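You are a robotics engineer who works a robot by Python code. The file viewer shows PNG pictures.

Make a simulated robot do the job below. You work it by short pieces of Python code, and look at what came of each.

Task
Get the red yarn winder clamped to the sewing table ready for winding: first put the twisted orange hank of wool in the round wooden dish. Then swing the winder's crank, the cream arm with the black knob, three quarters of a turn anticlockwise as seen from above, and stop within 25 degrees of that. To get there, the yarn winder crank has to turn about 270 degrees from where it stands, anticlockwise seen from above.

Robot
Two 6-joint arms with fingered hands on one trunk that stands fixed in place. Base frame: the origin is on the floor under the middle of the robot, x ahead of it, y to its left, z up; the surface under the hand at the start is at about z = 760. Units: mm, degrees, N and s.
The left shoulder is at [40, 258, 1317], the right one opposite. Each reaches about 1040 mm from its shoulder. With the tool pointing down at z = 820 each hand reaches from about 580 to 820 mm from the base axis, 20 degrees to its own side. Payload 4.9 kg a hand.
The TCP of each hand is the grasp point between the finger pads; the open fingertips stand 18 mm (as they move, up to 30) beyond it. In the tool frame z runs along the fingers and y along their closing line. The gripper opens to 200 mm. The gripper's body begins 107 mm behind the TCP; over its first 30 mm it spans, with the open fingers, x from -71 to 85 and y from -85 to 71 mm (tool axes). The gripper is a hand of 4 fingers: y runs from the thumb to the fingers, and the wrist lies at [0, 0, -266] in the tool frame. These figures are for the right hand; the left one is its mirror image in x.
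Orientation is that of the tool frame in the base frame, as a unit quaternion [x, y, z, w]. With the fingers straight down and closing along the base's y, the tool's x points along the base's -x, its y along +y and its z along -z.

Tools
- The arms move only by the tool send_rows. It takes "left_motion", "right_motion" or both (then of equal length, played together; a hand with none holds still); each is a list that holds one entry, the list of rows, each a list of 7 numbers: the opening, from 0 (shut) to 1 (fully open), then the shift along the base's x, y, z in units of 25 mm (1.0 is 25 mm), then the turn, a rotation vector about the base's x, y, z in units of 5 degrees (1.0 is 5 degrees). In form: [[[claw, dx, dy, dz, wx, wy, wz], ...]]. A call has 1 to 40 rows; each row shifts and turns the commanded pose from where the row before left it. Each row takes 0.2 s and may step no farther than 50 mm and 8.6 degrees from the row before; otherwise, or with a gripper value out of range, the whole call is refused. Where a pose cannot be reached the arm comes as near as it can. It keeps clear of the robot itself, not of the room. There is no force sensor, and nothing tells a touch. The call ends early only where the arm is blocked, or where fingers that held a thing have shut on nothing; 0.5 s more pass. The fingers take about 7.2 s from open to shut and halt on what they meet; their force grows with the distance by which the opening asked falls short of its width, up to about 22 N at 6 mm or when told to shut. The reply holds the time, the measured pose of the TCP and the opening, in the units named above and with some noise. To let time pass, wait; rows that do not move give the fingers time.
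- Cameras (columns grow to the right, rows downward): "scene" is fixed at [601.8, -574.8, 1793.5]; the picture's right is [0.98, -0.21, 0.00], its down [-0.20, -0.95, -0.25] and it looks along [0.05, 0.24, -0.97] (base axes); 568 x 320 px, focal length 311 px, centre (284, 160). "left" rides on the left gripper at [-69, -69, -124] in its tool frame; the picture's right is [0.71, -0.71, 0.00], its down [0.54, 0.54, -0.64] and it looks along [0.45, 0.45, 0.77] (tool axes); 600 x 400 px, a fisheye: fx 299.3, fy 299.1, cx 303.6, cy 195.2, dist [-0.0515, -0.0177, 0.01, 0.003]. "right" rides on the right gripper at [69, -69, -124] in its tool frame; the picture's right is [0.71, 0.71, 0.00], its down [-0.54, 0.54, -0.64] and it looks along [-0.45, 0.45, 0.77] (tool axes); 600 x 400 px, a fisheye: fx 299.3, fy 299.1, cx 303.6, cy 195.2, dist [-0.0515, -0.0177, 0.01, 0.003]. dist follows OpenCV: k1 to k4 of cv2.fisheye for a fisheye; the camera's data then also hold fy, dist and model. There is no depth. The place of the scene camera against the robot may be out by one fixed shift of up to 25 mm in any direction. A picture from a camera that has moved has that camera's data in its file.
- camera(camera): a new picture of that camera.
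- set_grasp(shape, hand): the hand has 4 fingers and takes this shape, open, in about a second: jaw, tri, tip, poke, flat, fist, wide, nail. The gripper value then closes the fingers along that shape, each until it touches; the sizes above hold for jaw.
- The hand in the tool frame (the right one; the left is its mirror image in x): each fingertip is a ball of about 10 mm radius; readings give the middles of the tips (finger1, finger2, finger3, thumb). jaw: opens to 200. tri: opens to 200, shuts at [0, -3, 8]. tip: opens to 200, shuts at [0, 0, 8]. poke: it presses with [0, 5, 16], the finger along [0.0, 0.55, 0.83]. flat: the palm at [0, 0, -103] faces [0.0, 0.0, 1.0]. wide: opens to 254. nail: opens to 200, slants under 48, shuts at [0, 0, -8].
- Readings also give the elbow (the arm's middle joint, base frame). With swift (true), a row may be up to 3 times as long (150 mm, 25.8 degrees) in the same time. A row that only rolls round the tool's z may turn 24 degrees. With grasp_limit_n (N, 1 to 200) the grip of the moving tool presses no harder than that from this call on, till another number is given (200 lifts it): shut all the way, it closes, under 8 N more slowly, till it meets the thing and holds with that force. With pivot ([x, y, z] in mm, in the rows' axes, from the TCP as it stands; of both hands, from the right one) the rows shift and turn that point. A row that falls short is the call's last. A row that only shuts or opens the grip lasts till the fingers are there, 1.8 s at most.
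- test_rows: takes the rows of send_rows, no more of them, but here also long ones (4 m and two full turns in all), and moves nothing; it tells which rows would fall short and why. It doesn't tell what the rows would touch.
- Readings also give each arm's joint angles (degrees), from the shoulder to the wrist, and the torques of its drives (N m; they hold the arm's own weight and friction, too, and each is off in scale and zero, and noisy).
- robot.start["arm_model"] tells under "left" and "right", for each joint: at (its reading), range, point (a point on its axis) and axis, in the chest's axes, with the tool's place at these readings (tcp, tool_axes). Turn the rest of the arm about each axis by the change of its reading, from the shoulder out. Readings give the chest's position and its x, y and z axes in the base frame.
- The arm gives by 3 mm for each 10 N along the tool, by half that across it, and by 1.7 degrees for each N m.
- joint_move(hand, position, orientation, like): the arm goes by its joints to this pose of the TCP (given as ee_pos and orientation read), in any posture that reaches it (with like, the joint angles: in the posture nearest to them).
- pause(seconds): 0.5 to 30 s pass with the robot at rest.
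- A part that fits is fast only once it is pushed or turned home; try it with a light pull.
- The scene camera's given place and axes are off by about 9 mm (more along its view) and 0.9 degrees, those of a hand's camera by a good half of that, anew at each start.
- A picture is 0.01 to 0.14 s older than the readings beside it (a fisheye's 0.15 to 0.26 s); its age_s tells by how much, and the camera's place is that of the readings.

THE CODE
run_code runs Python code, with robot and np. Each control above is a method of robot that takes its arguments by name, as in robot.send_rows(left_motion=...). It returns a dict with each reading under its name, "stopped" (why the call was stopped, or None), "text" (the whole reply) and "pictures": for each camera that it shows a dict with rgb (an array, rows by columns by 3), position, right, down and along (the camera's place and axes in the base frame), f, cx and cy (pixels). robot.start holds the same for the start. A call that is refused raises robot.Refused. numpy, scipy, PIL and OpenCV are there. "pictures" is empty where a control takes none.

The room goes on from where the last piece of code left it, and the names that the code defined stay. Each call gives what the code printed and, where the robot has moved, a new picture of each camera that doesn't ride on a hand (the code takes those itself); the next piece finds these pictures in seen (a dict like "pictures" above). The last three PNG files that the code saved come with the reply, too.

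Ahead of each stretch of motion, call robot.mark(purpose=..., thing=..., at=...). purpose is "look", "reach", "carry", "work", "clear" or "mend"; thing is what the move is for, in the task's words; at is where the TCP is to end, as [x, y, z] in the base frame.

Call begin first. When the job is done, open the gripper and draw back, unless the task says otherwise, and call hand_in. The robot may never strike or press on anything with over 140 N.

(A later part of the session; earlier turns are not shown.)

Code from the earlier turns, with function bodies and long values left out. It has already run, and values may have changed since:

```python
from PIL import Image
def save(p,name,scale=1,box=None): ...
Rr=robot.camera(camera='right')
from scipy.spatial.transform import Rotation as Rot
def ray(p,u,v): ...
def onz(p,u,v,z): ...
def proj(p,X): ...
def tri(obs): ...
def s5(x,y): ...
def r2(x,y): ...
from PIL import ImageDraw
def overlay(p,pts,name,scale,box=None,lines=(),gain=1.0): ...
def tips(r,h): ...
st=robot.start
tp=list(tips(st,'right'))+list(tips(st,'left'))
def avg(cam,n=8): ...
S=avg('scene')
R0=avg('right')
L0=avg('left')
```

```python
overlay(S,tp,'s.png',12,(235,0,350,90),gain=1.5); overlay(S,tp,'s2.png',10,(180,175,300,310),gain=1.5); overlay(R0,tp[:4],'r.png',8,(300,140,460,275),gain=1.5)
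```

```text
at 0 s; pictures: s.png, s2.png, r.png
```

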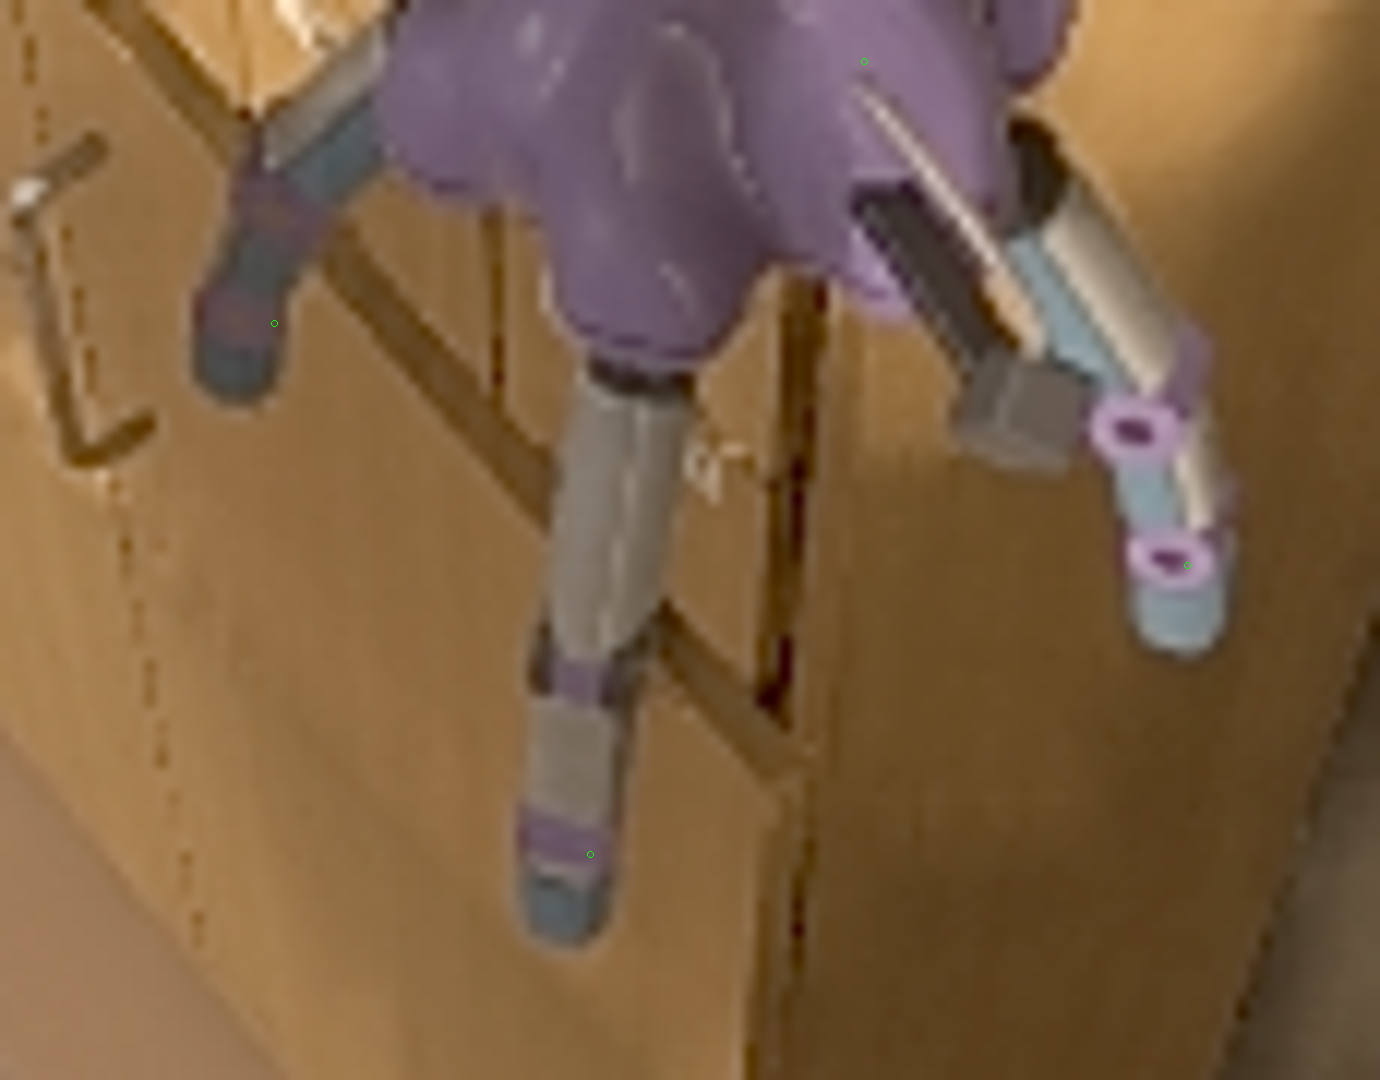

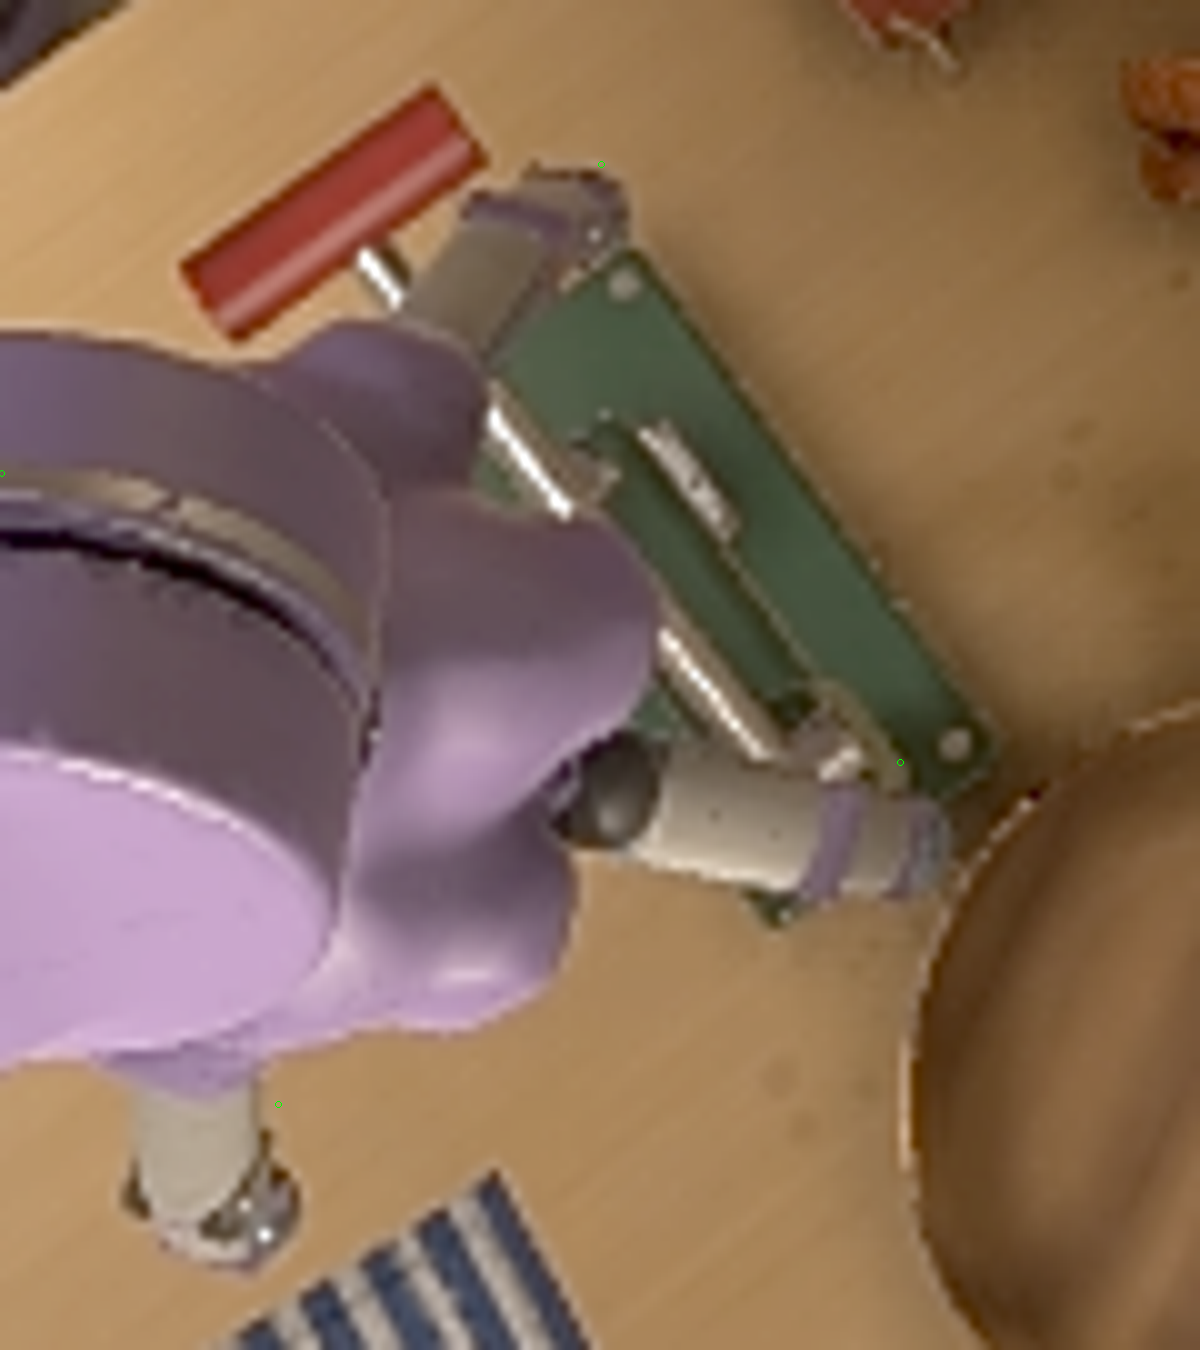

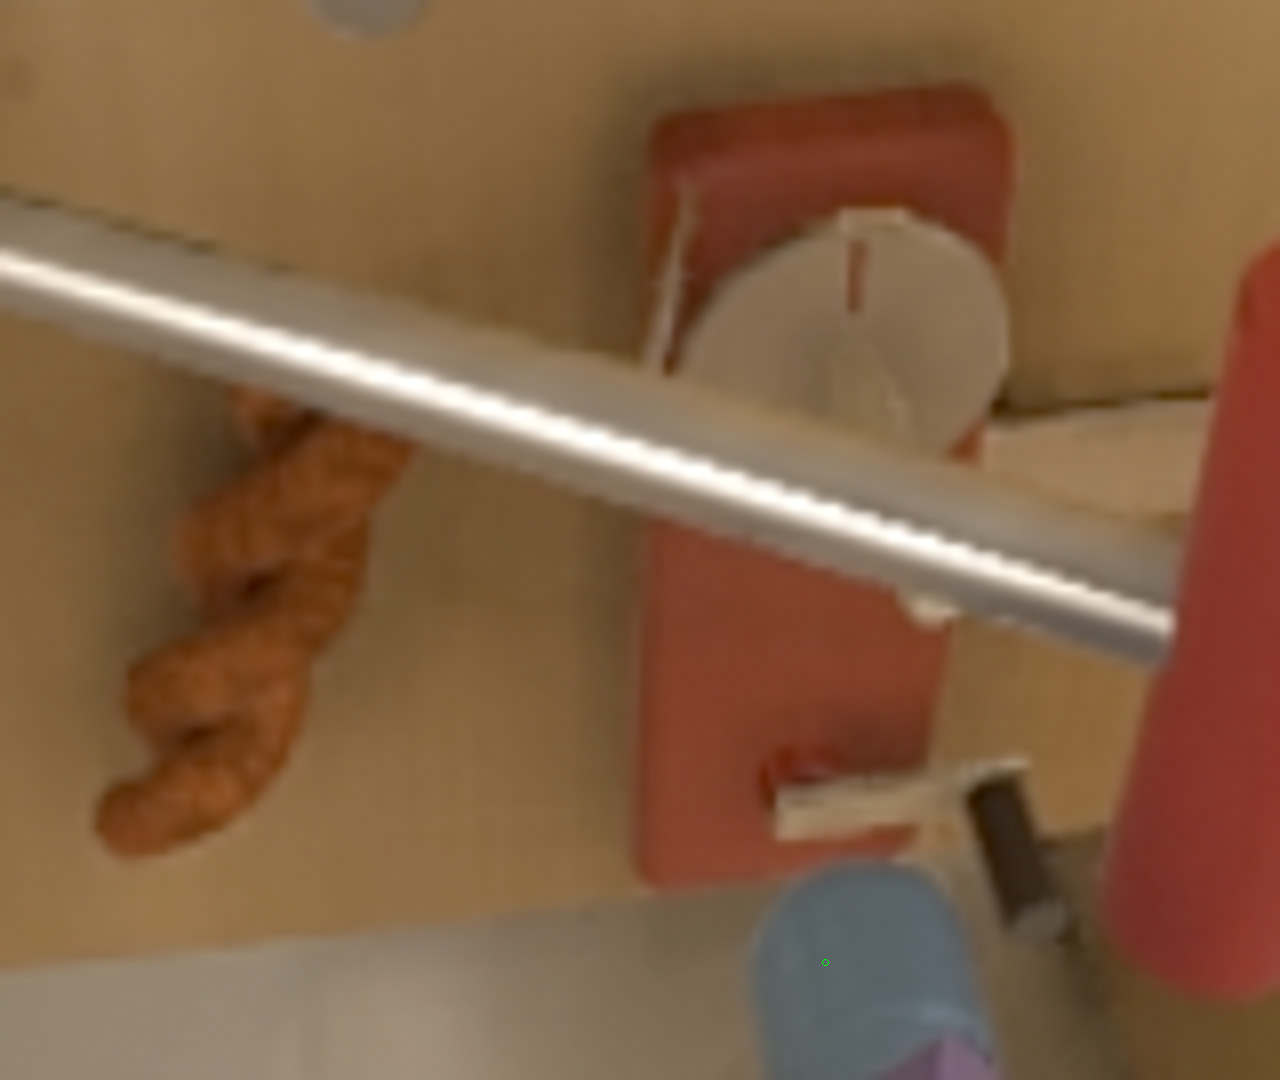

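```python
from scipy.optimize import least_squares
def adj(p,c):
    B=np.array([p['right'],p['down'],p['along']]).T
    q=dict(p); q['position']=p['position']+B@c[:3]
    B2=B@Rot.from_rotvec(np.radians(c[3:6])).as_matrix()
    q['right'],q['down'],q['along']=B2.T
    return q
def px(x,y,s,ox=0,oy=0): return np.array([ox+x/s-.5,oy+y/s-.5])
PIC={'S':('scene',S),'R0':('right',R0),'L0':('left',L0)}
known=[('S',tp[6],px(237,362,12,235,0),.7),('S',tp[7],px(563,903,12,235,0),.7),('S',tp[4],px(1180,615,12,235,0),.7),
('S',tp[2],px(900,848,10,180,175),1),('S',tp[1],px(578,225,10,180,175),1.5),('S',tp[3],px(250,1205,10,180,175),1.5),('S',np.array([0,0,10.]),px(476,505,3),1.5),
('R0',tp[3],px(428,140,3),2),('R0',tp[0],px(1402,143,3),2),('R0',tp[2],px(604,783,3),1.5),('R0',tp[1],px(1222,783,3),1.5),
('L0',tp[4],px(395,133,3),2),('L0',tp[7],px(1355,117,3),2),('L0',tp[5],px(575,768,3),1.5),('L0',tp[6],px(1195,770,3),1.5)]
feat={
'screw':[('S',px(624,285,10,180,175),.4),('R0',px(1124,294,3),.5)],
'cloth':[('S',px(495,1172,10,180,175),.6),('R0',px(370,72,3),1)],
'stain':[('S',px(962,663,3),.6),('R0',px(813,567,3),1)],
'stain2':[('S',px(778,1078,10,180,175),.6),('R0',px(648,163,3),1)],
'redo':[('S',px(245,797,12,245,100),.5),('R0',px(857,242,8,300,140),.5)],
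'redi':[('S',px(302,745,12,245,100),.5),('R0',px(853,312,8,300,140),.5)],
'knobtop':[('S',px(655,200,12,245,100),.5),('R0',px(1040,918,8,300,140),.5)],
'spindle':[('S',px(337,635,12,245,100),.5),('R0',px(930,603,8,300,140),1)],
'armend':[('S',px(783,428,12,245,100),.5),('R0',px(778,824,8,300,140),.5)],
'h1':[('S',px(210,303,10,180,175),.5),('R0',px(1413,543,3),1)],
'h2':[('S',px(462,122,10,180,175),.5),('R0',px(1356,762,3),2)],
'cab':[('S',px(805,765,12,235,0),1),('L0',px(728,308,3),2)],
'clamp1':[('S',px(215,280,12,245,100),1),('L0',px(1218,42,3),1.5)],
'clamp2':[('S',px(320,203,12,245,100),1),('L0',px(1138,42,3),1.5)],
'bolt1':[('S',px(476,382,3),.6),('L0',px(1303,388,3),.7)],
'bolt2':[('S',px(587,430,3),.6),('L0',px(1237,262,3),.7)],
}
zc={'cloth':(762,3),'stain':(760,3),'stain2':(760,3),'bolt1':(15,15),'bolt2':(15,15)}
cams=['scene','right','left']
def BA(verbose=True):
    names=list(feat)
    x0=np.concatenate([np.zeros(18)]+[tri([(PIC[k][1],*uv) for k,uv,s in feat[n]])[0] for n in names])
    def res(x):
        C={c:x[6*i:6*i+6] for i,c in enumerate(cams)}
        P={k:adj(p,C[c]) for k,(c,p) in PIC.items()}
        r=[C['scene']/[12,12,15,.7,.7,.7],C['right']/[3,3,4,.4,.4,.4],C['left']/[3,3,4,.4,.4,.4]]
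        for k,X,uv,s in known: r.append((proj(P[k],X)-uv)/s)
        for i,n in enumerate(names):
            X=x[18+3*i:21+3*i]
            for k,uv,s in feat[n]: r.append((proj(P[k],X)-uv)/s)
            if n in zc: r.append([(X[2]-zc[n][0])/zc[n][1]])
        return np.concatenate(r)
    o=least_squares(res,x0,loss='soft_l1'); x=o.x
    C={c:x[6*i:6*i+6] for i,c in enumerate(cams)}
    F={n:x[18+3*i:21+3*i] for i,n in enumerate(names)}
    if verbose:
        print(C); print(o.cost,o.fun)
        for n in F: print(n,F[n])
    return C,F
C,F=BA()
Sa=adj(S,C['scene']);Ra=adj(R0,C['right']);La=adj(L0,C['left'])
print('table',onz(Sa,*px(912,292,3),760),onz(Sa,*px(1277,722,3),760),onz(Sa,*px(1030,950,3),760),onz(Sa,*px(100,865,3),760))
print('wall floor',onz(Sa,*px(975,345,3),0),onz(Sa,*px(1215,635,3),0),onz(Sa,*px(1005,310,3),100),onz(Sa,*px(1265,605,3),100))
for z in (1000,1100,1200,1300): print('shelf',z,onz(Sa,*px(1060,955,3),z),onz(Sa,*px(1700,398,3),z))
for n,xy in dict(hankA=(570,490),hankB=(805,430),hankC=(685,462),dishT=(645,773),dishL=(450,970),dishR=(840,970)).items():
    print(n,onz(Sa,*px(*xy,5,180,90),785))
for xy in [(540,235),(590,590),(372,420)]: print('dish',onz(Ra,*px(*xy,3),785))
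```

```text
{'scene': array([-1.6, -9.6, 12.1,  0.2,  0.5,  0.1]), 'right': array([-2.4, -0.5,  3.5, -0.4,  0.2, -0. ]), 'left': array([ 8. ,  5.5,  3.4, -0.1,  0. ,  0.1])}
125.82749742805548 [-0.1 -0.8  0.8  0.3  0.7  0.2 -0.8 -0.2  0.9 -1.1  0.6 -0.1  2.7  1.8
  0.8 -0.3  0.   0.2  0.5 -0.1  0.  -0.3 -1.6 -1.  -2.  -1.1 -0.3  0.1
 -0.3 -0.9  1.3 -0.6 -0.7  0.4  0.1  1.  -0.8 -0.9 -0.7 -0.9  0.1  1.7
  0.4  0.1 -0.5 -0.9  0.7 -0.1 -0.2 -0.3 -0.2  0.   0.3 52.   3.6  0.1
 54.6 -0.9  0.  -0.3  1.1 -0.9 -0.3 -0.7 -0.7  0.  -0.2 -0.3 -0.3 -0.2
  0.   0.3  0.3  0.2 -0.   0.2  0.1  0.1 -0.   0.7  0.6  1.5 -0.1  0.1
  0.1  0.1 -0.   1.   0.5  0.5 -0.1 -0.1 -0.1 -0.2  0.  -0.5 -0.2 -0.3
 -0.3  0.3  0.2  0.1  0.2  0.6  0.3  0.2  0.3  0.2  0.   0.1  0.1 -0.2
 -0.4  0.1 -0.4 -0.1  0.5]
screw [ 503.3 -417.9  777.9]
cloth [ 432.9 -727.4  925.8]
stain [ 737.6 -525.   757.3]
stain2 [ 503.6 -664.5  759.3]
redo [ 600.  -317.1  794.4]
redi [ 618.9 -306.4  791.2]
knobtop [ 741.6 -192.1  846.1]
spindle [ 632.8 -300.3  867.4]
armend [ 767.4 -248.5  802.5]
h1 [ 440.4 -444.8 1069.7]
h2 [ 502.4 -414.9 1069.8]
cab [807.8  42.5 766.2]
clamp1 [ 623.6 -158.4  766. ]
clamp2 [ 659.1 -142.2  766.9]
bolt1 [ 18.6 249.3  12.6]
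bolt2 [221.8  98.3  22.4]
table [786.5 -88.5 760. ] [1052.  -657.1  760. ] [ 736.8 -814.8  760. ] [-167.8 -533.9  760. ]
wall floor [1022.1  120.1    0. ] [1322.2 -549.8    0. ] [1074.3  140.9  100. ] [1387.1 -518.5  100. ]
shelf 1000 [ 727. -764. 1000.] [1409.5 -448.9 1000. ]
shelf 1100 [ 711.2 -738.3 1100. ] [1306.6 -463.4 1100. ]
shelf 1200 [ 695.4 -712.6 1200. ] [1203.8 -477.9 1200. ]
shelf 1300 [ 679.5 -686.9 1300. ] [1100.9 -492.3 1300. ]
hankA [ 676.6 -405.6  785. ]
hankB [ 836.  -399.7  785. ]
hankC [ 754.  -403.6  785. ]
dishT [ 682.8 -588.4  785. ]
dishL [ 541.5 -674.4  785. ]
dishR [ 770.7 -724.9  785. ]
dish [ 542.2 -707.6  785. ]
dish [ 768.9 -660.8  785. ]
dish [ 674.1 -812.9  785. ]
at 0 s; pictures: none, as the robot has not moved
```

```python
del feat['cloth']
feat['pivot']=[('S',px(835,757,10,180,175),1.5),('R0',px(750,512,3),3)]
feat['ram']=[('S',px(578,478,10,180,175),1),('R0',px(1037,410,3),1)]
C,F=BA()
Sa=adj(S,C['scene']);Ra=adj(R0,C['right'])
AM=st['arm_model']['right']; CH=np.array([0,0,1316.5])
def fk(q):
    Rm=np.eye(3);t=np.zeros(3);pts=[];axs=[]
    for i in range(7):
        p=np.array(AM['point'][i]);a=np.array(AM['axis'][i])
        pts.append(Rm@p+t+CH);axs.append(Rm@a)
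        if i==2: continue
        Ri=Rot.from_rotvec(a/np.linalg.norm(a)*np.radians(q[i]-AM['at'][i])).as_matrix()
        t=Rm@(p-Ri@p)+t;Rm=Rm@Ri
    return Rm@np.array(AM['tcp'])+t+CH,Rot.from_matrix(Rm@np.array(AM['tool_axes']).T),np.array(pts),np.array(axs)
idx=[0,1,3,4,5,6]
def ik(P,R,q0):
    rg=np.array(AM['range'])[idx]
    def f(x):
        q=np.zeros(7);q[idx]=x;p,r,_,_=fk(q)
        return np.r_[p-P,(r*R.inv()).as_rotvec()*300]
    o=least_squares(f,np.clip(np.array(q0)[idx],rg[:,0]+.01,rg[:,1]-.01),bounds=(rg[:,0],rg[:,1]))
    q=np.zeros(7);q[idx]=o.x;return q,np.linalg.norm(o.fun)
def ori(yaw,tilt=0,az=0):
    # yaw: heading of tool y; tilt: fingers lean toward azimuth az
    R=Rot.from_euler('z',yaw-90,degrees=True)*Rot.from_quat([0,1,0,0])
    a=np.radians(az)
    return Rot.from_rotvec(np.radians(tilt)*np.array([np.sin(a),-np.cos(a),0]))*R
q0=np.array(AM['at'])
def seg(a,b,n=25): return np.linspace(a,b,n)
hm=(F['h1']+F['h2'])/2; hd=(F['h2']-F['h1']);hd/=np.linalg.norm(hd)
pv=F['pivot']-hd*18
print(pv)
OBS={'handle':(seg(F['h1'],F['h2']),13),'rod':(seg(hm,pv),6),'col':(seg(pv,[pv[0],pv[1],760]),28),'spindle':(seg(F['spindle'],F['spindle']-[0,0,70]),12)}
def clear(q,rad=75):
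    p,R,pts,ax=fk(q)
    body={'upper':(seg(pts[1],pts[3]),55),'elb':(seg(pts[3],pts[4]),55),'fore':(seg(pts[4],pts[5]),36),'wrist':(seg(pts[5]-ax[4]*90,pts[5]),58),
      'neck':(seg(pts[5],p+R.apply([0,0,-190])),55),'palm':(np.array([p+R.apply([50*np.cos(a),50*np.sin(a),-140]) for a in np.linspace(0,6.3,16)]),38),
      'cam':(seg(p+R.apply([69,-69,-130]),p+R.apply([69,-69,-140]),2),22),
      'fing':(np.concatenate([np.r_[seg(p+R.apply([55*a,55*b,-105]),p+R.apply([(rad*.6+38)*a,(rad*.6+38)*b,-40]),8),seg(p+R.apply([(rad*.6+38)*a,(rad*.6+38)*b,-40]),p+R.apply([rad*a,rad*b,15]),8)] for a,b in((1,0),(0,1),(-1,0),(0,-1))]),13)}
    out=[]
    for bn,(B,rb) in body.items():
        for on,(O,ro) in OBS.items():
            out.append((round(float(np.linalg.norm(B[:,None]-O[None],axis=2).min()-rb-ro)),bn,on))
    return sorted(out)[:3]
for name,P,az in (('hank',[754,-404,792],-10),('dish',[657,-700,803],-36),('crankfar',[820,-243,840],0),('cranknear',[705,-243,840],0),('crankR',[762,-300,840],0)):
    for tilt in (0,4,8,12,16,20):
        q,e=ik(np.array(P),ori(47,tilt,az),q0)
        print(name,tilt,q,round(e,1),fk(q)[2][3],clear(q))
```

```text
{'scene': array([ -2.8, -10.1,  14.9,   0.3,   0.5,   0.2]), 'right': array([-2.7, -0.1,  2.9, -0.4,  0.3, -0.1]), 'left': array([ 8.3,  5.5,  3.4, -0.1, -0.1,  0.1])}
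17.70921032164093 [-0.2 -0.8  1.   0.4  0.8  0.3 -0.9 -0.   0.7 -0.9  0.7 -0.2  2.8  1.8
  0.8 -0.3 -0.1  0.2  0.4 -0.3  0.1 -0.4 -1.4 -1.2 -1.7 -0.4 -0.2  0.4
 -0.3 -0.2  1.1 -0.4 -0.2  0.3 -0.1  1.2 -0.7 -1.2 -0.9 -1.   0.   1.8
  0.4  0.1 -0.4 -1.   0.7 -0.   0.   0.   0.  -0.  -0.7  0.3 -0.   1.3
 -0.9 -0.3  0.  -0.1  0.2 -0.2 -0.3 -0.3 -0.2  0.   0.3  0.3  0.2 -0.
  0.   0.   0.  -0.   0.7  0.6  1.5 -0.1  0.1  0.1  0.1 -0.   1.1  0.5
  0.6 -0.1 -0.  -0.  -0.   0.  -0.5 -0.2 -0.3 -0.3  0.4  0.2  0.1  0.2
  0.6  0.3  0.2  0.3  0.1  0.1  0.1  0.1 -0.1 -0.4  0.1 -0.4 -0.1  0.6
 -0.1 -0.7 -0.5 -0.1 -0.  -0.  -0.  -0. ]
screw [ 503.5 -416.7  774.8]
stain [ 737.4 -524.4  757.3]
stain2 [ 503.4 -663.9  759.5]
redo [ 600.2 -316.   792.9]
redi [ 619.1 -305.4  789.7]
knobtop [ 741.4 -191.4  845.6]
spindle [ 632.8 -299.4  866.6]
armend [ 767.2 -247.7  801.8]
h1 [ 440.7 -443.6 1068.8]
h2 [ 502.6 -414.  1069.7]
cab [808.4  43.8 763.6]
clamp1 [ 624.  -158.1  766.2]
clamp2 [ 659.4 -142.   767.1]
bolt1 [ 21.4 249.6  13.8]
bolt2 [223.8  98.8  23.4]
pivot [ 552.1 -569.6  959.8]
ram [ 499.  -488.3  944.7]
[ 535.8 -577.3  959.6]
hank 0 [-66.  147.    0.   79.2   1.5  27.4  87. ] 168.6 [ 339.2 -461.3 1413.9] [(-5, 'palm', 'col'), (11, 'palm', 'rod'), (19, 'fing', 'col')]
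hank 4 [-66.  147.    0.   80.4   6.1  23.3  83.9] 160.3 [ 339.2 -461.3 1413.9] [(-3, 'palm', 'col'), (15, 'palm', 'rod'), (24, 'fing', 'col')]
hank 8 [-64.7 147.    0.   91.  -70.9  -2.9 172. ] 164.4 [ 337.  -461.3 1420.5] [(-15, 'wrist', 'rod'), (-14, 'neck', 'rod'), (-6, 'wrist', 'handle')]
hank 12 [-65.4 147.    0.   90.2 -70.3  -4.8 172. ] 153.2 [ 338.1 -461.3 1417.2] [(-16, 'wrist', 'rod'), (-14, 'neck', 'rod'), (-4, 'wrist', 'handle')]
hank 16 [-66.  147.    0.   89.3 -69.5  -6.8 172. ] 143.1 [ 339.2 -461.3 1413.9] [(-16, 'wrist', 'rod'), (-14, 'neck', 'rod'), (-1, 'wrist', 'handle')]
hank 20 [-66.  147.    0.   88.9 -69.   -8.1 172. ] 134.5 [ 339.2 -461.3 1413.9] [(-14, 'wrist', 'rod'), (-11, 'neck', 'rod'), (1, 'wrist', 'handle')]
dish 0 [  34.5   41.9    0.    43.4 -164.    92.4   75. ] 80.3 [ 224.3 -507.5 1106.3] [(24, 'palm', 'col'), (27, 'fing', 'col'), (50, 'palm', 'rod')]
dish 4 [  33.1   41.9    0.    45.6 -164.    90.1   76.9] 69.4 [ 219.3 -507.2 1101.8] [(24, 'palm', 'col'), (30, 'fing', 'col'), (50, 'palm', 'rod')]
dish 8 [  31.4   41.9    0.    48.2 -164.    87.6   79.2] 59.4 [ 212.8 -507.2 1096.5] [(22, 'palm', 'col'), (33, 'fing', 'col'), (49, 'palm', 'rod')]
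dish 12 [  29.4   41.9    0.    51.1 -164.    85.    81.9] 50.5 [ 204.6 -507.5 1090.7] [(19, 'palm', 'col'), (35, 'fing', 'col'), (45, 'neck', 'col')]
dish 16 [  27.    42.1    0.    54.3 -164.    82.    84.9] 42.9 [ 194.9 -508.1 1084.5] [(15, 'palm', 'col'), (37, 'fing', 'col'), (37, 'neck', 'col')]
dish 20 [  24.4   42.3    0.    57.5 -164.    78.7   88.3] 36.6 [ 183.9 -509.  1078.5] [(11, 'palm', 'col'), (29, 'neck', 'col'), (35, 'wrist', 'col')]
crankfar 0 [-54.6 147.    0.  102.5 -67.3  -6.6 172. ] 289.6 [ 314.1 -461.3 1471. ] [(-38, 'neck', 'handle'), (-16, 'wrist', 'handle'), (-5, 'neck', 'rod')]
crankfar 4 [-55.1 147.    0.  101.9 -66.9  -8.5 172. ] 278.8 [ 315.5 -461.3 1468.6] [(-36, 'neck', 'handle'), (-17, 'wrist', 'handle'), (-5, 'neck', 'rod')]
crankfar 8 [-55.7 147.    0.  101.3 -66.3 -10.5 172. ] 268.6 [ 316.9 -461.3 1466. ] [(-34, 'neck', 'handle'), (-19, 'wrist', 'handle'), (-4, 'neck', 'rod')]
crankfar 12 [-56.2 147.    0.  100.7 -65.7 -12.6 172. ] 259.1 [ 318.4 -461.3 1463.2] [(-33, 'neck', 'handle'), (-20, 'wrist', 'handle'), (-4, 'neck', 'rod')]
crankfar 16 [-56.9 147.    0.  100.  -65.  -14.8 172. ] 250.4 [ 319.9 -461.3 1460.2] [(-31, 'neck', 'handle'), (-21, 'wrist', 'handle'), (-6, 'wrist', 'rod')]
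crankfar 20 [-57.5 147.    0.   99.4 -64.3 -17.  172. ] 242.4 [ 321.6 -461.3 1456.9] [(-30, 'neck', 'handle'), (-23, 'wrist', 'handle'), (-7, 'wrist', 'rod')]
cranknear 0 [-52.8 147.    0.  108.8 -68.2  -1.2 172. ] 219.0 [ 309.  -461.3 1479.8] [(-51, 'neck', 'handle'), (-22, 'neck', 'rod'), (-16, 'wrist', 'handle')]
cranknear 4 [-53.2 147.    0.  108.2 -67.8  -3.2 172. ] 208.4 [ 310.3 -461.3 1477.6] [(-54, 'neck', 'handle'), (-23, 'neck', 'rod'), (-19, 'wrist', 'handle')]
cranknear 8 [-53.7 147.    0.  107.6 -67.4  -5.2 172. ] 198.7 [ 311.7 -461.3 1475.2] [(-56, 'neck', 'handle'), (-23, 'neck', 'rod'), (-22, 'wrist', 'handle')]
cranknear 12 [-54.3 147.    0.  107.  -66.8  -7.4 172. ] 189.9 [ 313.3 -461.3 1472.5] [(-58, 'neck', 'handle'), (-26, 'wrist', 'handle'), (-24, 'neck', 'rod')]
cranknear 16 [-55.  147.    0.  106.4 -66.2  -9.7 172. ] 182.1 [ 315.  -461.3 1469.5] [(-60, 'neck', 'handle'), (-30, 'wrist', 'handle'), (-25, 'neck', 'rod')]
cranknear 20 [-55.7 147.    0.  105.7 -65.4 -12.1 172. ] 175.5 [ 316.9 -461.3 1466. ] [(-62, 'neck', 'handle'), (-34, 'wrist', 'handle'), (-27, 'neck', 'rod')]
crankR 0 [-58.4 147.    0.   89.6   9.   24.   83.1] 212.4 [ 323.6 -461.3 1452.8] [(19, 'palm', 'rod'), (21, 'neck', 'handle'), (29, 'palm', 'handle')]
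crankR 4 [-55.8 147.    0.  101.4 -69.1  -3.  172. ] 214.0 [ 317.2 -461.3 1465.4] [(-38, 'neck', 'handle'), (-20, 'wrist', 'handle'), (-8, 'neck', 'rod')]
crankR 8 [-56.3 147.    0.  100.7 -68.5  -5.1 172. ] 202.7 [ 318.6 -461.3 1462.8] [(-35, 'neck', 'handle'), (-21, 'wrist', 'handle'), (-7, 'neck', 'rod')]
crankR 12 [-56.9 147.    0.  100.1 -67.9  -7.2 172. ] 192.3 [ 320.1 -461.3 1459.9] [(-33, 'neck', 'handle'), (-22, 'wrist', 'handle'), (-7, 'neck', 'rod')]
crankR 16 [-57.6 147.    0.   99.4 -67.1  -9.5 172. ] 182.8 [ 321.7 -461.3 1456.7] [(-31, 'neck', 'handle'), (-23, 'wrist', 'handle'), (-7, 'neck', 'rod')]
crankR 20 [-58.3 147.    0.   98.6 -66.2 -11.9 172. ] 174.2 [ 323.5 -461.3 1453.1] [(-29, 'neck', 'handle'), (-24, 'wrist', 'handle'), (-9, 'wrist', 'rod')]
at 0 s; pictures: none, as the robot has not moved
```

```python
def allik(P,R,tol=2):
    sols=[]
    for s in ([50,20,0,30],[-30,130,0,60]):
        for w in ((-100,90),(100,-90),(30,-100),(-30,100),(120,90),(-120,-90)):
            for r in (-90,90):
                q,e=ik(np.array(P,float),R,list(s)+list(w)+[r])
                if e<tol and not any(np.abs(q-x).max()<3 for x in sols): sols.append(q)
    return sols
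import time
t=time.time()
print(allik(st['right_ee_pos'],Rot.from_quat(st['right_orientation'])))
for name,P,az in (('hank',[754,-404,792],-10),('dish',[657,-700,803],-36),('crankfar',[820,-243,840],0),('cranknear',[705,-243,840],0),('crankL',[762,-185,840],0)):
    for tilt in (0,10,20):
        for q in allik(P,ori(47,tilt,az)):
            print(name,tilt,q,fk(q)[2][3],clear(q))
print(time.time()-t)
```

```text
[array([  13.2,   74.3,    0. ,  106.7, -152.8,  136.6,   84.3]), array([  13.2,   74.3,    0. ,  106.7,  130.3, -136.6,    7.4]), array([  -7.8,  105.7,    0. ,  106.7, -105.1,   93.3,  107.6]), array([ -7.8, 105.7,   0. , 106.7, 130.8, -93.3, -16.6])]
hank 0 [ 62.9  11.    0.   13.7  32.5 -92.  -30.5] [ 381.  -329.1 1178.7] [(10, 'elb', 'handle'), (23, 'fore', 'handle'), (31, 'elb', 'rod')]
hank 0 [ 62.9  11.    0.   13.7 157.7  92.   94.7] [ 381.  -329.  1178.7] [(10, 'elb', 'handle'), (23, 'fore', 'handle'), (31, 'elb', 'rod')]
hank 10 [ 43.4  12.    0.   47.8  38.4 -98.3 -25. ] [ 314.4 -335.6 1073.6] [(3, 'fore', 'handle'), (13, 'elb', 'handle'), (20, 'elb', 'rod')]
hank 10 [ 43.4  12.    0.   47.8 158.3  98.2  95. ] [ 314.5 -335.5 1073.6] [(3, 'fore', 'handle'), (13, 'elb', 'handle'), (20, 'elb', 'rod')]
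hank 20 [ 33.5  12.8   0.   62.1  36.2 -90.9 -26. ] [ 268.3 -340.7 1031.2] [(13, 'fore', 'handle'), (18, 'wrist', 'handle'), (35, 'fore', 'rod')]
hank 20 [ 33.5  12.8   0.   62.1 162.3  90.9 100.2] [ 268.3 -340.6 1031.2] [(13, 'fore', 'handle'), (18, 'wrist', 'handle'), (35, 'fore', 'rod')]
dish 10 [ 45.1  35.2   0.   34.4  49.4 -90.3 -48.5] [ 279.2 -473.1 1124.6] [(33, 'palm', 'col'), (38, 'wrist', 'col'), (43, 'fing', 'col')]
dish 20 [ 30.7  37.6   0.   53.4  50.7 -84.1 -43.1] [ 219.  -485.9 1079. ] [(13, 'palm', 'col'), (18, 'wrist', 'col'), (27, 'neck', 'col')]
crankfar 10 [ 59.6  -1.2   0.   27.2  26.5 -91.8 -18.6] [ 378.4 -250.5 1156.2] [(87, 'cam', 'spindle'), (100, 'fing', 'spindle'), (105, 'elb', 'handle')]
crankfar 10 [ 59.6  -1.2   0.   27.2 151.9  91.8 106.8] [ 378.5 -250.5 1156.2] [(87, 'cam', 'spindle'), (100, 'fing', 'spindle'), (105, 'elb', 'handle')]
crankfar 20 [ 45.8  -1.3   0.   50.4  25.7 -90.9 -19.2] [ 330.1 -249.5 1079.7] [(62, 'cam', 'spindle'), (87, 'palm', 'spindle'), (95, 'fing', 'spindle')]
crankfar 20 [ 45.8  -1.3   0.   50.4 151.9  90.8 107. ] [ 330.1 -249.5 1079.7] [(62, 'cam', 'spindle'), (87, 'palm', 'spindle'), (95, 'fing', 'spindle')]
cranknear 0 [  40.9   -1.4    0.    61.    44.3 -127.5   -0.9] [ 309.  -248.7 1056. ] [(-8, 'fing', 'spindle'), (71, 'palm', 'spindle'), (85, 'cam', 'spindle')]
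cranknear 0 [ 40.9  -1.5   0.   61.  133.5 127.4  88.4] [ 309.  -248.7 1056. ] [(-8, 'fing', 'spindle'), (71, 'palm', 'spindle'), (85, 'cam', 'spindle')]
cranknear 10 [  32.5   -1.7    0.    74.    38.8 -119.1   -6.1] [ 268.2 -247.2 1019.7] [(-14, 'fing', 'spindle'), (59, 'palm', 'spindle'), (76, 'cam', 'spindle')]
cranknear 10 [ 32.5  -1.7   0.   74.  138.1 119.1  93.1] [ 268.2 -247.2 1019.7] [(-14, 'fing', 'spindle'), (59, 'palm', 'spindle'), (76, 'cam', 'spindle')]
cranknear 20 [  25.    -1.9    0.    83.9   32.6 -107.9  -12.3] [ 227.  -245.6  992.2] [(-20, 'fing', 'spindle'), (46, 'palm', 'spindle'), (70, 'cam', 'spindle')]
cranknear 20 [ 25.   -1.9   0.   83.9 143.6 107.9  98.7] [ 227.  -245.5  992.2] [(-20, 'fing', 'spindle'), (46, 'palm', 'spindle'), (70, 'cam', 'spindle')]
crankL 0 [  55.8   -5.8    0.    34.6   32.4 -110.2   -6.5] [ 365.4 -220.2 1134.9] [(66, 'fing', 'spindle'), (118, 'palm', 'spindle'), (121, 'cam', 'spindle')]
crankL 0 [ 55.8  -5.8   0.   34.6 141.1 110.2 102.2] [ 365.4 -220.2 1134.9] [(66, 'fing', 'spindle'), (118, 'palm', 'spindle'), (121, 'cam', 'spindle')]
crankL 10 [  43.5   -6.7    0.    55.5   29.2 -108.4   -8.5] [ 319.  -214.5 1070.4] [(61, 'fing', 'spindle'), (100, 'palm', 'spindle'), (106, 'cam', 'spindle')]
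crankL 10 [ 43.5  -6.7   0.   55.5 139.7 108.4 102.1] [ 319.  -214.5 1070.4] [(61, 'fing', 'spindle'), (100, 'palm', 'spindle'), (106, 'cam', 'spindle')]
crankL 20 [  34.6   -7.6    0.    68.4   23.4 -100.2  -13.3] [ 277.  -208.6 1030.7] [(57, 'fing', 'spindle'), (81, 'palm', 'spindle'), (93, 'cam', 'spindle')]
crankL 20 [ 34.6  -7.6   0.   68.4 141.7 100.1 105. ] [ 277.  -208.5 1030.7] [(57, 'fing', 'spindle'), (81, 'palm', 'spindle'), (93, 'cam', 'spindle')]
19.01457452774048
at 0 s; pictures: none, as the robot has not moved
```

```python
Lp=np.array(st['left_ee_pos']);LR=Rot.from_quat(st['left_orientation'])
def fingpts(rad):
    return np.concatenate([np.r_[seg([55*a,55*b,-105],[(rad*.55+45)*a,(rad*.55+45)*b,-40],5),seg([(rad*.55+45)*a,(rad*.55+45)*b,-40],[rad*a,rad*b,10 if rad>100 else 18],5)] for a,b in((1,0),(0,1),(-1,0),(0,-1))])
palm=np.array([[50*np.cos(a),50*np.sin(a),-140] for a in np.linspace(0,6.28,12,endpoint=False)])
OBS['Lfing']=(Lp+LR.apply(fingpts(110)),13);OBS['Lpalm']=(Lp+LR.apply(palm),38);OBS['Lcam']=(Lp+LR.apply([[-69,-69,-130]]),22)
OBS['Larm']=(np.r_[seg(st['left_elbow'],Lp+[0,0,266],8),seg(Lp+[0,0,266],Lp+[0,0,190],3)],55)
nW=np.array([.43,-.903,0])
def bodies(q,rad):
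    p,R,pts,ax=fk(q);M=R.as_matrix().T
    return {'upper':(seg(pts[1],pts[3],8),55),'elb':(seg(pts[3],pts[4],5),50),'fore':(seg(pts[4],pts[5],12),34),'wrist':(seg(pts[5]-ax[4]*80,pts[5],4),56),
      'neck':(seg(pts[5],p+np.array([0,0,-190])@M,4),55),'palm':(p+palm@M,38),'cam':(p+np.array([[69,-69,-130]])@M,22),'fing':(p+fingpts(rad)@M,12)}
def clear(q,rad=75,n=3):
    out=[]
    for bn,(B,rb) in bodies(q,rad).items():
        for on,(O,ro) in OBS.items():
            out.append((round(float(np.linalg.norm(B[:,None]-O[None],axis=2).min()-rb-ro)),bn,on))
        s=B@nW
        d=min(np.hypot(np.maximum(f-s,0),np.maximum(z-25-B[:,2],0)).min() for f,z in ((940,1200),(910,1300),(880,1400)))
        out.append((round(d-rb),bn,'shelf'))
    return sorted(out)[:n]
qh=np.array([45,12,0,45,38,-98,-25.])
for tilt,az in ((6,-90),(8,-100),(10,-90),(10,-70),(10,-100),(12,-95),(14,-95),(15,-60)):
    for z in (792,830,870,910):
        q,e=ik(np.array([754,-404,z]),ori(47,tilt,az),qh);print(tilt,az,z,q,round(e,1),clear(q))
for tilt,az in ((8,-36),(10,-20),(12,0),(10,-50)):
    for P in ([657,-700,805],[667,-700,805],[667,-700,880]):
        q,e=ik(np.array(P),ori(47,tilt,az),qh);print(tilt,az,P,q,round(e,1),clear(q))
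for tilt,az in ((18,50),(15,50)):
  for a in (114,150,203,240,270,300,330,360,384):
    P=np.array([764+56*np.cos(np.radians(a)),-243+56*np.sin(np.radians(a)),840]);q,e=ik(P,ori(68,tilt,az),qh);print(tilt,a,q,round(e,1),clear(q,20))
```

```text
'handle'), (41, 'elb', 'rod')]
6 -90 910 [  55.2   10.     0.    44.9   43.  -124.   -12. ] 0.0 [(28, 'elb', 'handle'), (44, 'fore', 'handle'), (48, 'elb', 'rod')]
8 -100 792 [ 65.    8.2   0.    9.7  21.8 -89.8 -26.7] 0.3 [(38, 'elb', 'handle'), (47, 'fing', 'spindle'), (50, 'fore', 'handle')]
8 -100 830 [  57.3    8.6    0.    29.6   30.3 -106.2  -20.4] 0.0 [(27, 'elb', 'handle'), (40, 'fore', 'handle'), (48, 'fing', 'spindle')]
8 -100 870 [  56.2    8.9    0.    37.4   35.4 -115.7  -16.1] 0.0 [(29, 'elb', 'handle'), (44, 'fore', 'handle'), (51, 'elb', 'rod')]
8 -100 910 [  56.6    9.1    0.    42.4   40.1 -123.9  -12. ] 0.0 [(36, 'elb', 'handle'), (52, 'fore', 'handle'), (57, 'elb', 'rod')]
10 -90 792 [ 57.    7.7   0.   24.5  23.6 -96.8 -23.1] 0.0 [(30, 'elb', 'handle'), (42, 'fore', 'handle'), (46, 'fing', 'spindle')]
10 -90 830 [  54.3    8.     0.    34.9   28.9 -107.3  -19.2] 0.0 [(29, 'elb', 'handle'), (41, 'fore', 'handle'), (46, 'fing', 'spindle')]
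10 -90 870 [  53.9    8.3    0.    41.5   33.6 -116.   -15.4] 0.0 [(31, 'elb', 'handle'), (44, 'fore', 'handle'), (51, 'elb', 'rod')]
10 -90 910 [  54.5    8.5    0.    46.    38.1 -123.8  -11.7] 0.0 [(36, 'elb', 'handle'), (52, 'fore', 'handle'), (57, 'elb', 'rod')]
10 -70 792 [ 50.4   8.3   0.   36.3  26.8 -99.4 -22.3] 0.0 [(28, 'elb', 'handle'), (34, 'fore', 'handle'), (44, 'elb', 'rod')]
10 -70 830 [  49.5    8.6    0.    43.4   31.1 -107.8  -19. ] 0.0 [(26, 'elb', 'handle'), (33, 'fore', 'handle'), (42, 'elb', 'rod')]
10 -70 870 [  49.8    8.9    0.    48.7   35.3 -115.7  -15.5] 0.0 [(26, 'elb', 'handle'), (36, 'fore', 'handle'), (42, 'elb', 'rod')]
10 -70 910 [  50.8    9.2    0.    52.6   39.6 -123.2  -11.8] 0.0 [(29, 'elb', 'handle'), (42, 'fore', 'handle'), (46, 'elb', 'rod')]
10 -100 792 [ 64.9   7.5   0.    9.7  19.5 -89.9 -25.5] 0.8 [(43, 'elb', 'handle'), (47, 'fing', 'spindle'), (55, 'fore', 'handle')]
10 -100 830 [  57.6    7.8    0.    29.    27.8 -106.   -19.8] 0.0 [(33, 'elb', 'handle'), (46, 'fore', 'handle'), (47, 'fing', 'spindle')]
10 -100 870 [  56.4    8.1    0.    37.    32.9 -115.5  -15.8] 0.0 [(34, 'elb', 'handle'), (50, 'fore', 'handle'), (54, 'fing', 'spindle')]
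10 -100 910 [  56.7    8.4    0.    42.1   37.6 -123.7  -11.8] 0.0 [(41, 'elb', 'handle'), (57, 'fore', 'handle'), (63, 'elb', 'rod')]
12 -95 792 [ 60.    6.9   0.   18.9  19.7 -94.5 -22.9] 0.0 [(39, 'elb', 'handle'), (46, 'fing', 'spindle'), (52, 'fore', 'handle')]
12 -95 830 [  55.8    7.2    0.    32.1   25.9 -106.6  -18.8] 0.0 [(36, 'elb', 'handle'), (46, 'fing', 'spindle'), (49, 'fore', 'handle')]
12 -95 870 [  55.     7.4    0.    39.3   30.7 -115.7  -15.2] 0.0 [(38, 'elb', 'handle'), (52, 'fore', 'handle'), (53, 'fing', 'spindle')]
12 -95 910 [  55.5    7.7    0.    44.1   35.3 -123.7  -11.6] 0.0 [(43, 'elb', 'handle'), (59, 'fore', 'handle'), (65, 'elb', 'rod')]
14 -95 792 [ 60.3   6.2   0.   18.   17.1 -94.  -21.9] 0.0 [(44, 'elb', 'handle'), (46, 'fing', 'spindle'), (58, 'fore', 'handle')]
14 -95 830 [  55.9    6.5    0.    31.8   23.4 -106.4  -18.2] 0.0 [(42, 'elb', 'handle'), (46, 'fing', 'spindle'), (55, 'fore', 'handle')]
14 -95 870 [  55.     6.7    0.    39.2   28.2 -115.5  -14.9] 0.0 [(43, 'elb', 'handle'), (52, 'fing', 'spindle'), (58, 'fore', 'handle')]
14 -95 910 [  55.4    6.9    0.    44.1   32.7 -123.4  -11.5] 0.0 [(48, 'elb', 'handle'), (64, 'fing', 'spindle'), (64, 'fore', 'handle')]
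15 -60 792 [ 44.6   7.4   0.   45.9  23.2 -98.8 -21.1] 0.0 [(42, 'palm', 'spindle'), (43, 'fing', 'spindle'), (46, 'fore', 'handle')]
15 -60 830 [  44.4    7.7    0.    51.7   26.9 -106.3  -18.5] 0.0 [(41, 'fore', 'handle'), (43, 'elb', 'handle'), (43, 'fing', 'spindle')]
15 -60 870 [  45.1    8.     0.    56.3   30.8 -113.6  -15.7] 0.0 [(39, 'elb', 'handle'), (41, 'fore', 'handle'), (46, 'fing', 'spindle')]
15 -60 910 [  46.4    8.3    0.    59.8   34.8 -120.7  -12.6] 0.0 [(38, 'elb', 'handle'), (45, 'fore', 'handle'), (51, 'elb', 'rod')]
8 -36 [657, -700, 805] [ 49.4  34.7   0.   28.5  47.8 -90.4 -50.3] 0.0 [(38, 'palm', 'col'), (42, 'fing', 'col'), (50, 'elb', 'handle')]
8 -36 [667, -700, 805] [ 55.6  33.6   0.   19.2  42.8 -85.5 -54.1] 0.0 [(45, 'elb', 'handle'), (45, 'palm', 'col'), (49, 'fing', 'col')]
8 -36 [667, -700, 880] [  49.9   36.5    0.    38.    53.8 -103.5  -42.6] 0.0 [(6, 'wrist', 'shelf'), (7, 'neck', 'shelf'), (28, 'fore', 'shelf')]
10 -20 [657, -700, 805] [ 45.3  36.2   0.   33.7  52.9 -90.2 -50.1] 0.0 [(36, 'palm', 'col'), (41, 'fing', 'col'), (48, 'wrist', 'col')]
10 -20 [667, -700, 805] [ 49.7  35.1   0.   27.4  49.5 -87.3 -52.8] 0.0 [(42, 'palm', 'col'), (48, 'fing', 'col'), (51, 'wrist', 'col')]
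10 -20 [667, -700, 880] [  46.6   38.1    0.    41.9   58.3 -102.3  -42.6] 0.0 [(7, 'wrist', 'shelf'), (8, 'neck', 'shelf'), (29, 'fore', 'shelf')]
12 0 [657, -700, 805] [ 44.6  37.6   0.   33.2  58.4 -89.  -52.8] 0.0 [(39, 'palm', 'col'), (42, 'fing', 'col'), (55, 'wrist', 'col')]
12 0 [667, -700, 805] [ 49.2  36.5   0.   26.9  54.9 -86.4 -55.6] 0.0 [(45, 'palm', 'col'), (49, 'fing', 'col'), (57, 'wrist', 'col')]
12 0 [667, -700, 880] [  45.7   39.7    0.    41.7   63.5 -100.9  -44.5] 0.0 [(1, 'wrist', 'shelf'), (2, 'neck', 'shelf'), (23, 'fore', 'shelf')]
10 -50 [657, -700, 805] [ 46.1  34.3   0.   33.9  46.3 -91.3 -47.3] 0.0 [(33, 'palm', 'col'), (41, 'fing', 'col'), (41, 'wrist', 'col')]
10 -50 [667, -700, 805] [ 50.5  33.3   0.   27.5  42.7 -88.1 -49.8] 0.0 [(38, 'elb', 'handle'), (40, 'palm', 'col'), (46, 'wrist', 'col')]
10 -50 [667, -700, 880] [  47.5   36.1    0.    42.    52.  -103.8  -40.6] 0.0 [(18, 'wrist', 'shelf'), (19, 'neck', 'shelf'), (40, 'fore', 'shelf')]
18 114 [  37.4   -0.3    0.    64.9   49.  -110.1  -30.7] 0.0 [(17, 'palm', 'Lfing'), (27, 'neck', 'Lfing'), (45, 'wrist', 'Lfing')]
18 150 [  32.9    2.2    0.    72.1   53.5 -114.2  -28.7] 0.0 [(30, 'palm', 'Lfing'), (33, 'fing', 'spindle'), (45, 'cam', 'spindle')]
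18 203 [  32.7    7.6    0.    72.    58.7 -114.5  -30.3] 0.0 [(27, 'fing', 'spindle'), (45, 'palm', 'spindle'), (48, 'fore', 'handle')]
18 240 [  37.2    9.6    0.    64.3   58.4 -110.9  -34.6] 0.0 [(25, 'fing', 'spindle'), (27, 'fore', 'handle'), (49, 'elb', 'handle')]
18 270 [  43.     9.5    0.    54.7   55.4 -106.2  -39.1] 0.0 [(25, 'fore', 'handle'), (33, 'elb', 'handle'), (42, 'elb', 'rod')]
18 300 [  49.6    8.1    0.    43.5   51.1 -100.2  -43.4] 0.0 [(30, 'elb', 'handle'), (37, 'fore', 'handle'), (46, 'elb', 'rod')]
18 330 [ 55.5   6.    0.   33.3  46.7 -94.2 -46.4] 0.0 [(45, 'elb', 'handle'), (59, 'fore', 'handle'), (67, 'elb', 'rod')]
18 360 [ 57.7   3.7   0.   29.5  43.9 -91.5 -46.2] 0.0 [(66, 'elb', 'handle'), (69, 'cam', 'spindle'), (81, 'fore', 'handle')]
18 384 [ 55.3   2.    0.   33.9  43.5 -93.5 -43.2] 0.0 [(64, 'palm', 'Lfing'), (66, 'cam', 'spindle'), (71, 'wrist', 'Lfing')]
15 114 [  39.1   -1.3    0.    62.6   46.9 -112.1  -29.4] 0.0 [(15, 'palm', 'Lfing'), (20, 'neck', 'Lfing'), (34, 'wrist', 'Lfing')]
15 150 [  34.5    1.     0.    70.2   51.4 -116.6  -27.4] 0.0 [(26, 'palm', 'Lfing'), (36, 'fing', 'spindle'), (42, 'neck', 'Lfing')]
15 203 [  34.2    6.4    0.    70.3   56.5 -117.   -29. ] 0.0 [(29, 'fing', 'spindle'), (49, 'palm', 'spindle'), (52, 'cam', 'spindle')]
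15 240 [  38.8    8.5    0.    62.5   55.9 -113.1  -33.4] 0.0 [(26, 'fing', 'spindle'), (37, 'fore', 'handle'), (52, 'elb', 'handle')]
15 270 [  44.7    8.4    0.    52.5   52.7 -107.8  -38. ] 0.0 [(35, 'fore', 'handle'), (37, 'elb', 'handle'), (47, 'elb', 'rod')]
15 300 [  51.7    7.1    0.    40.5   48.  -101.1  -42.5] 0.0 [(36, 'elb', 'handle'), (47, 'fore', 'handle'), (55, 'elb', 'rod')]
15 330 [ 58.5   5.1   0.   28.4  43.2 -93.8 -45.9] 0.0 [(56, 'elb', 'handle'), (71, 'fore', 'handle'), (75, 'cam', 'spindle')]
15 360 [ 61.6   2.9   0.   22.7  40.2 -90.  -46.3] 0.0 [(75, 'cam', 'spindle'), (78, 'elb', 'handle'), (79, 'palm', 'Lfing')]
15 384 [ 58.5   1.2   0.   28.5  40.3 -92.9 -42.8] 0.0 [(62, 'palm', 'Lfing'), (62, 'wrist', 'Lfing'), (73, 'cam', 'spindle')]
at 0 s; pictures: none, as the robot has not moved
```

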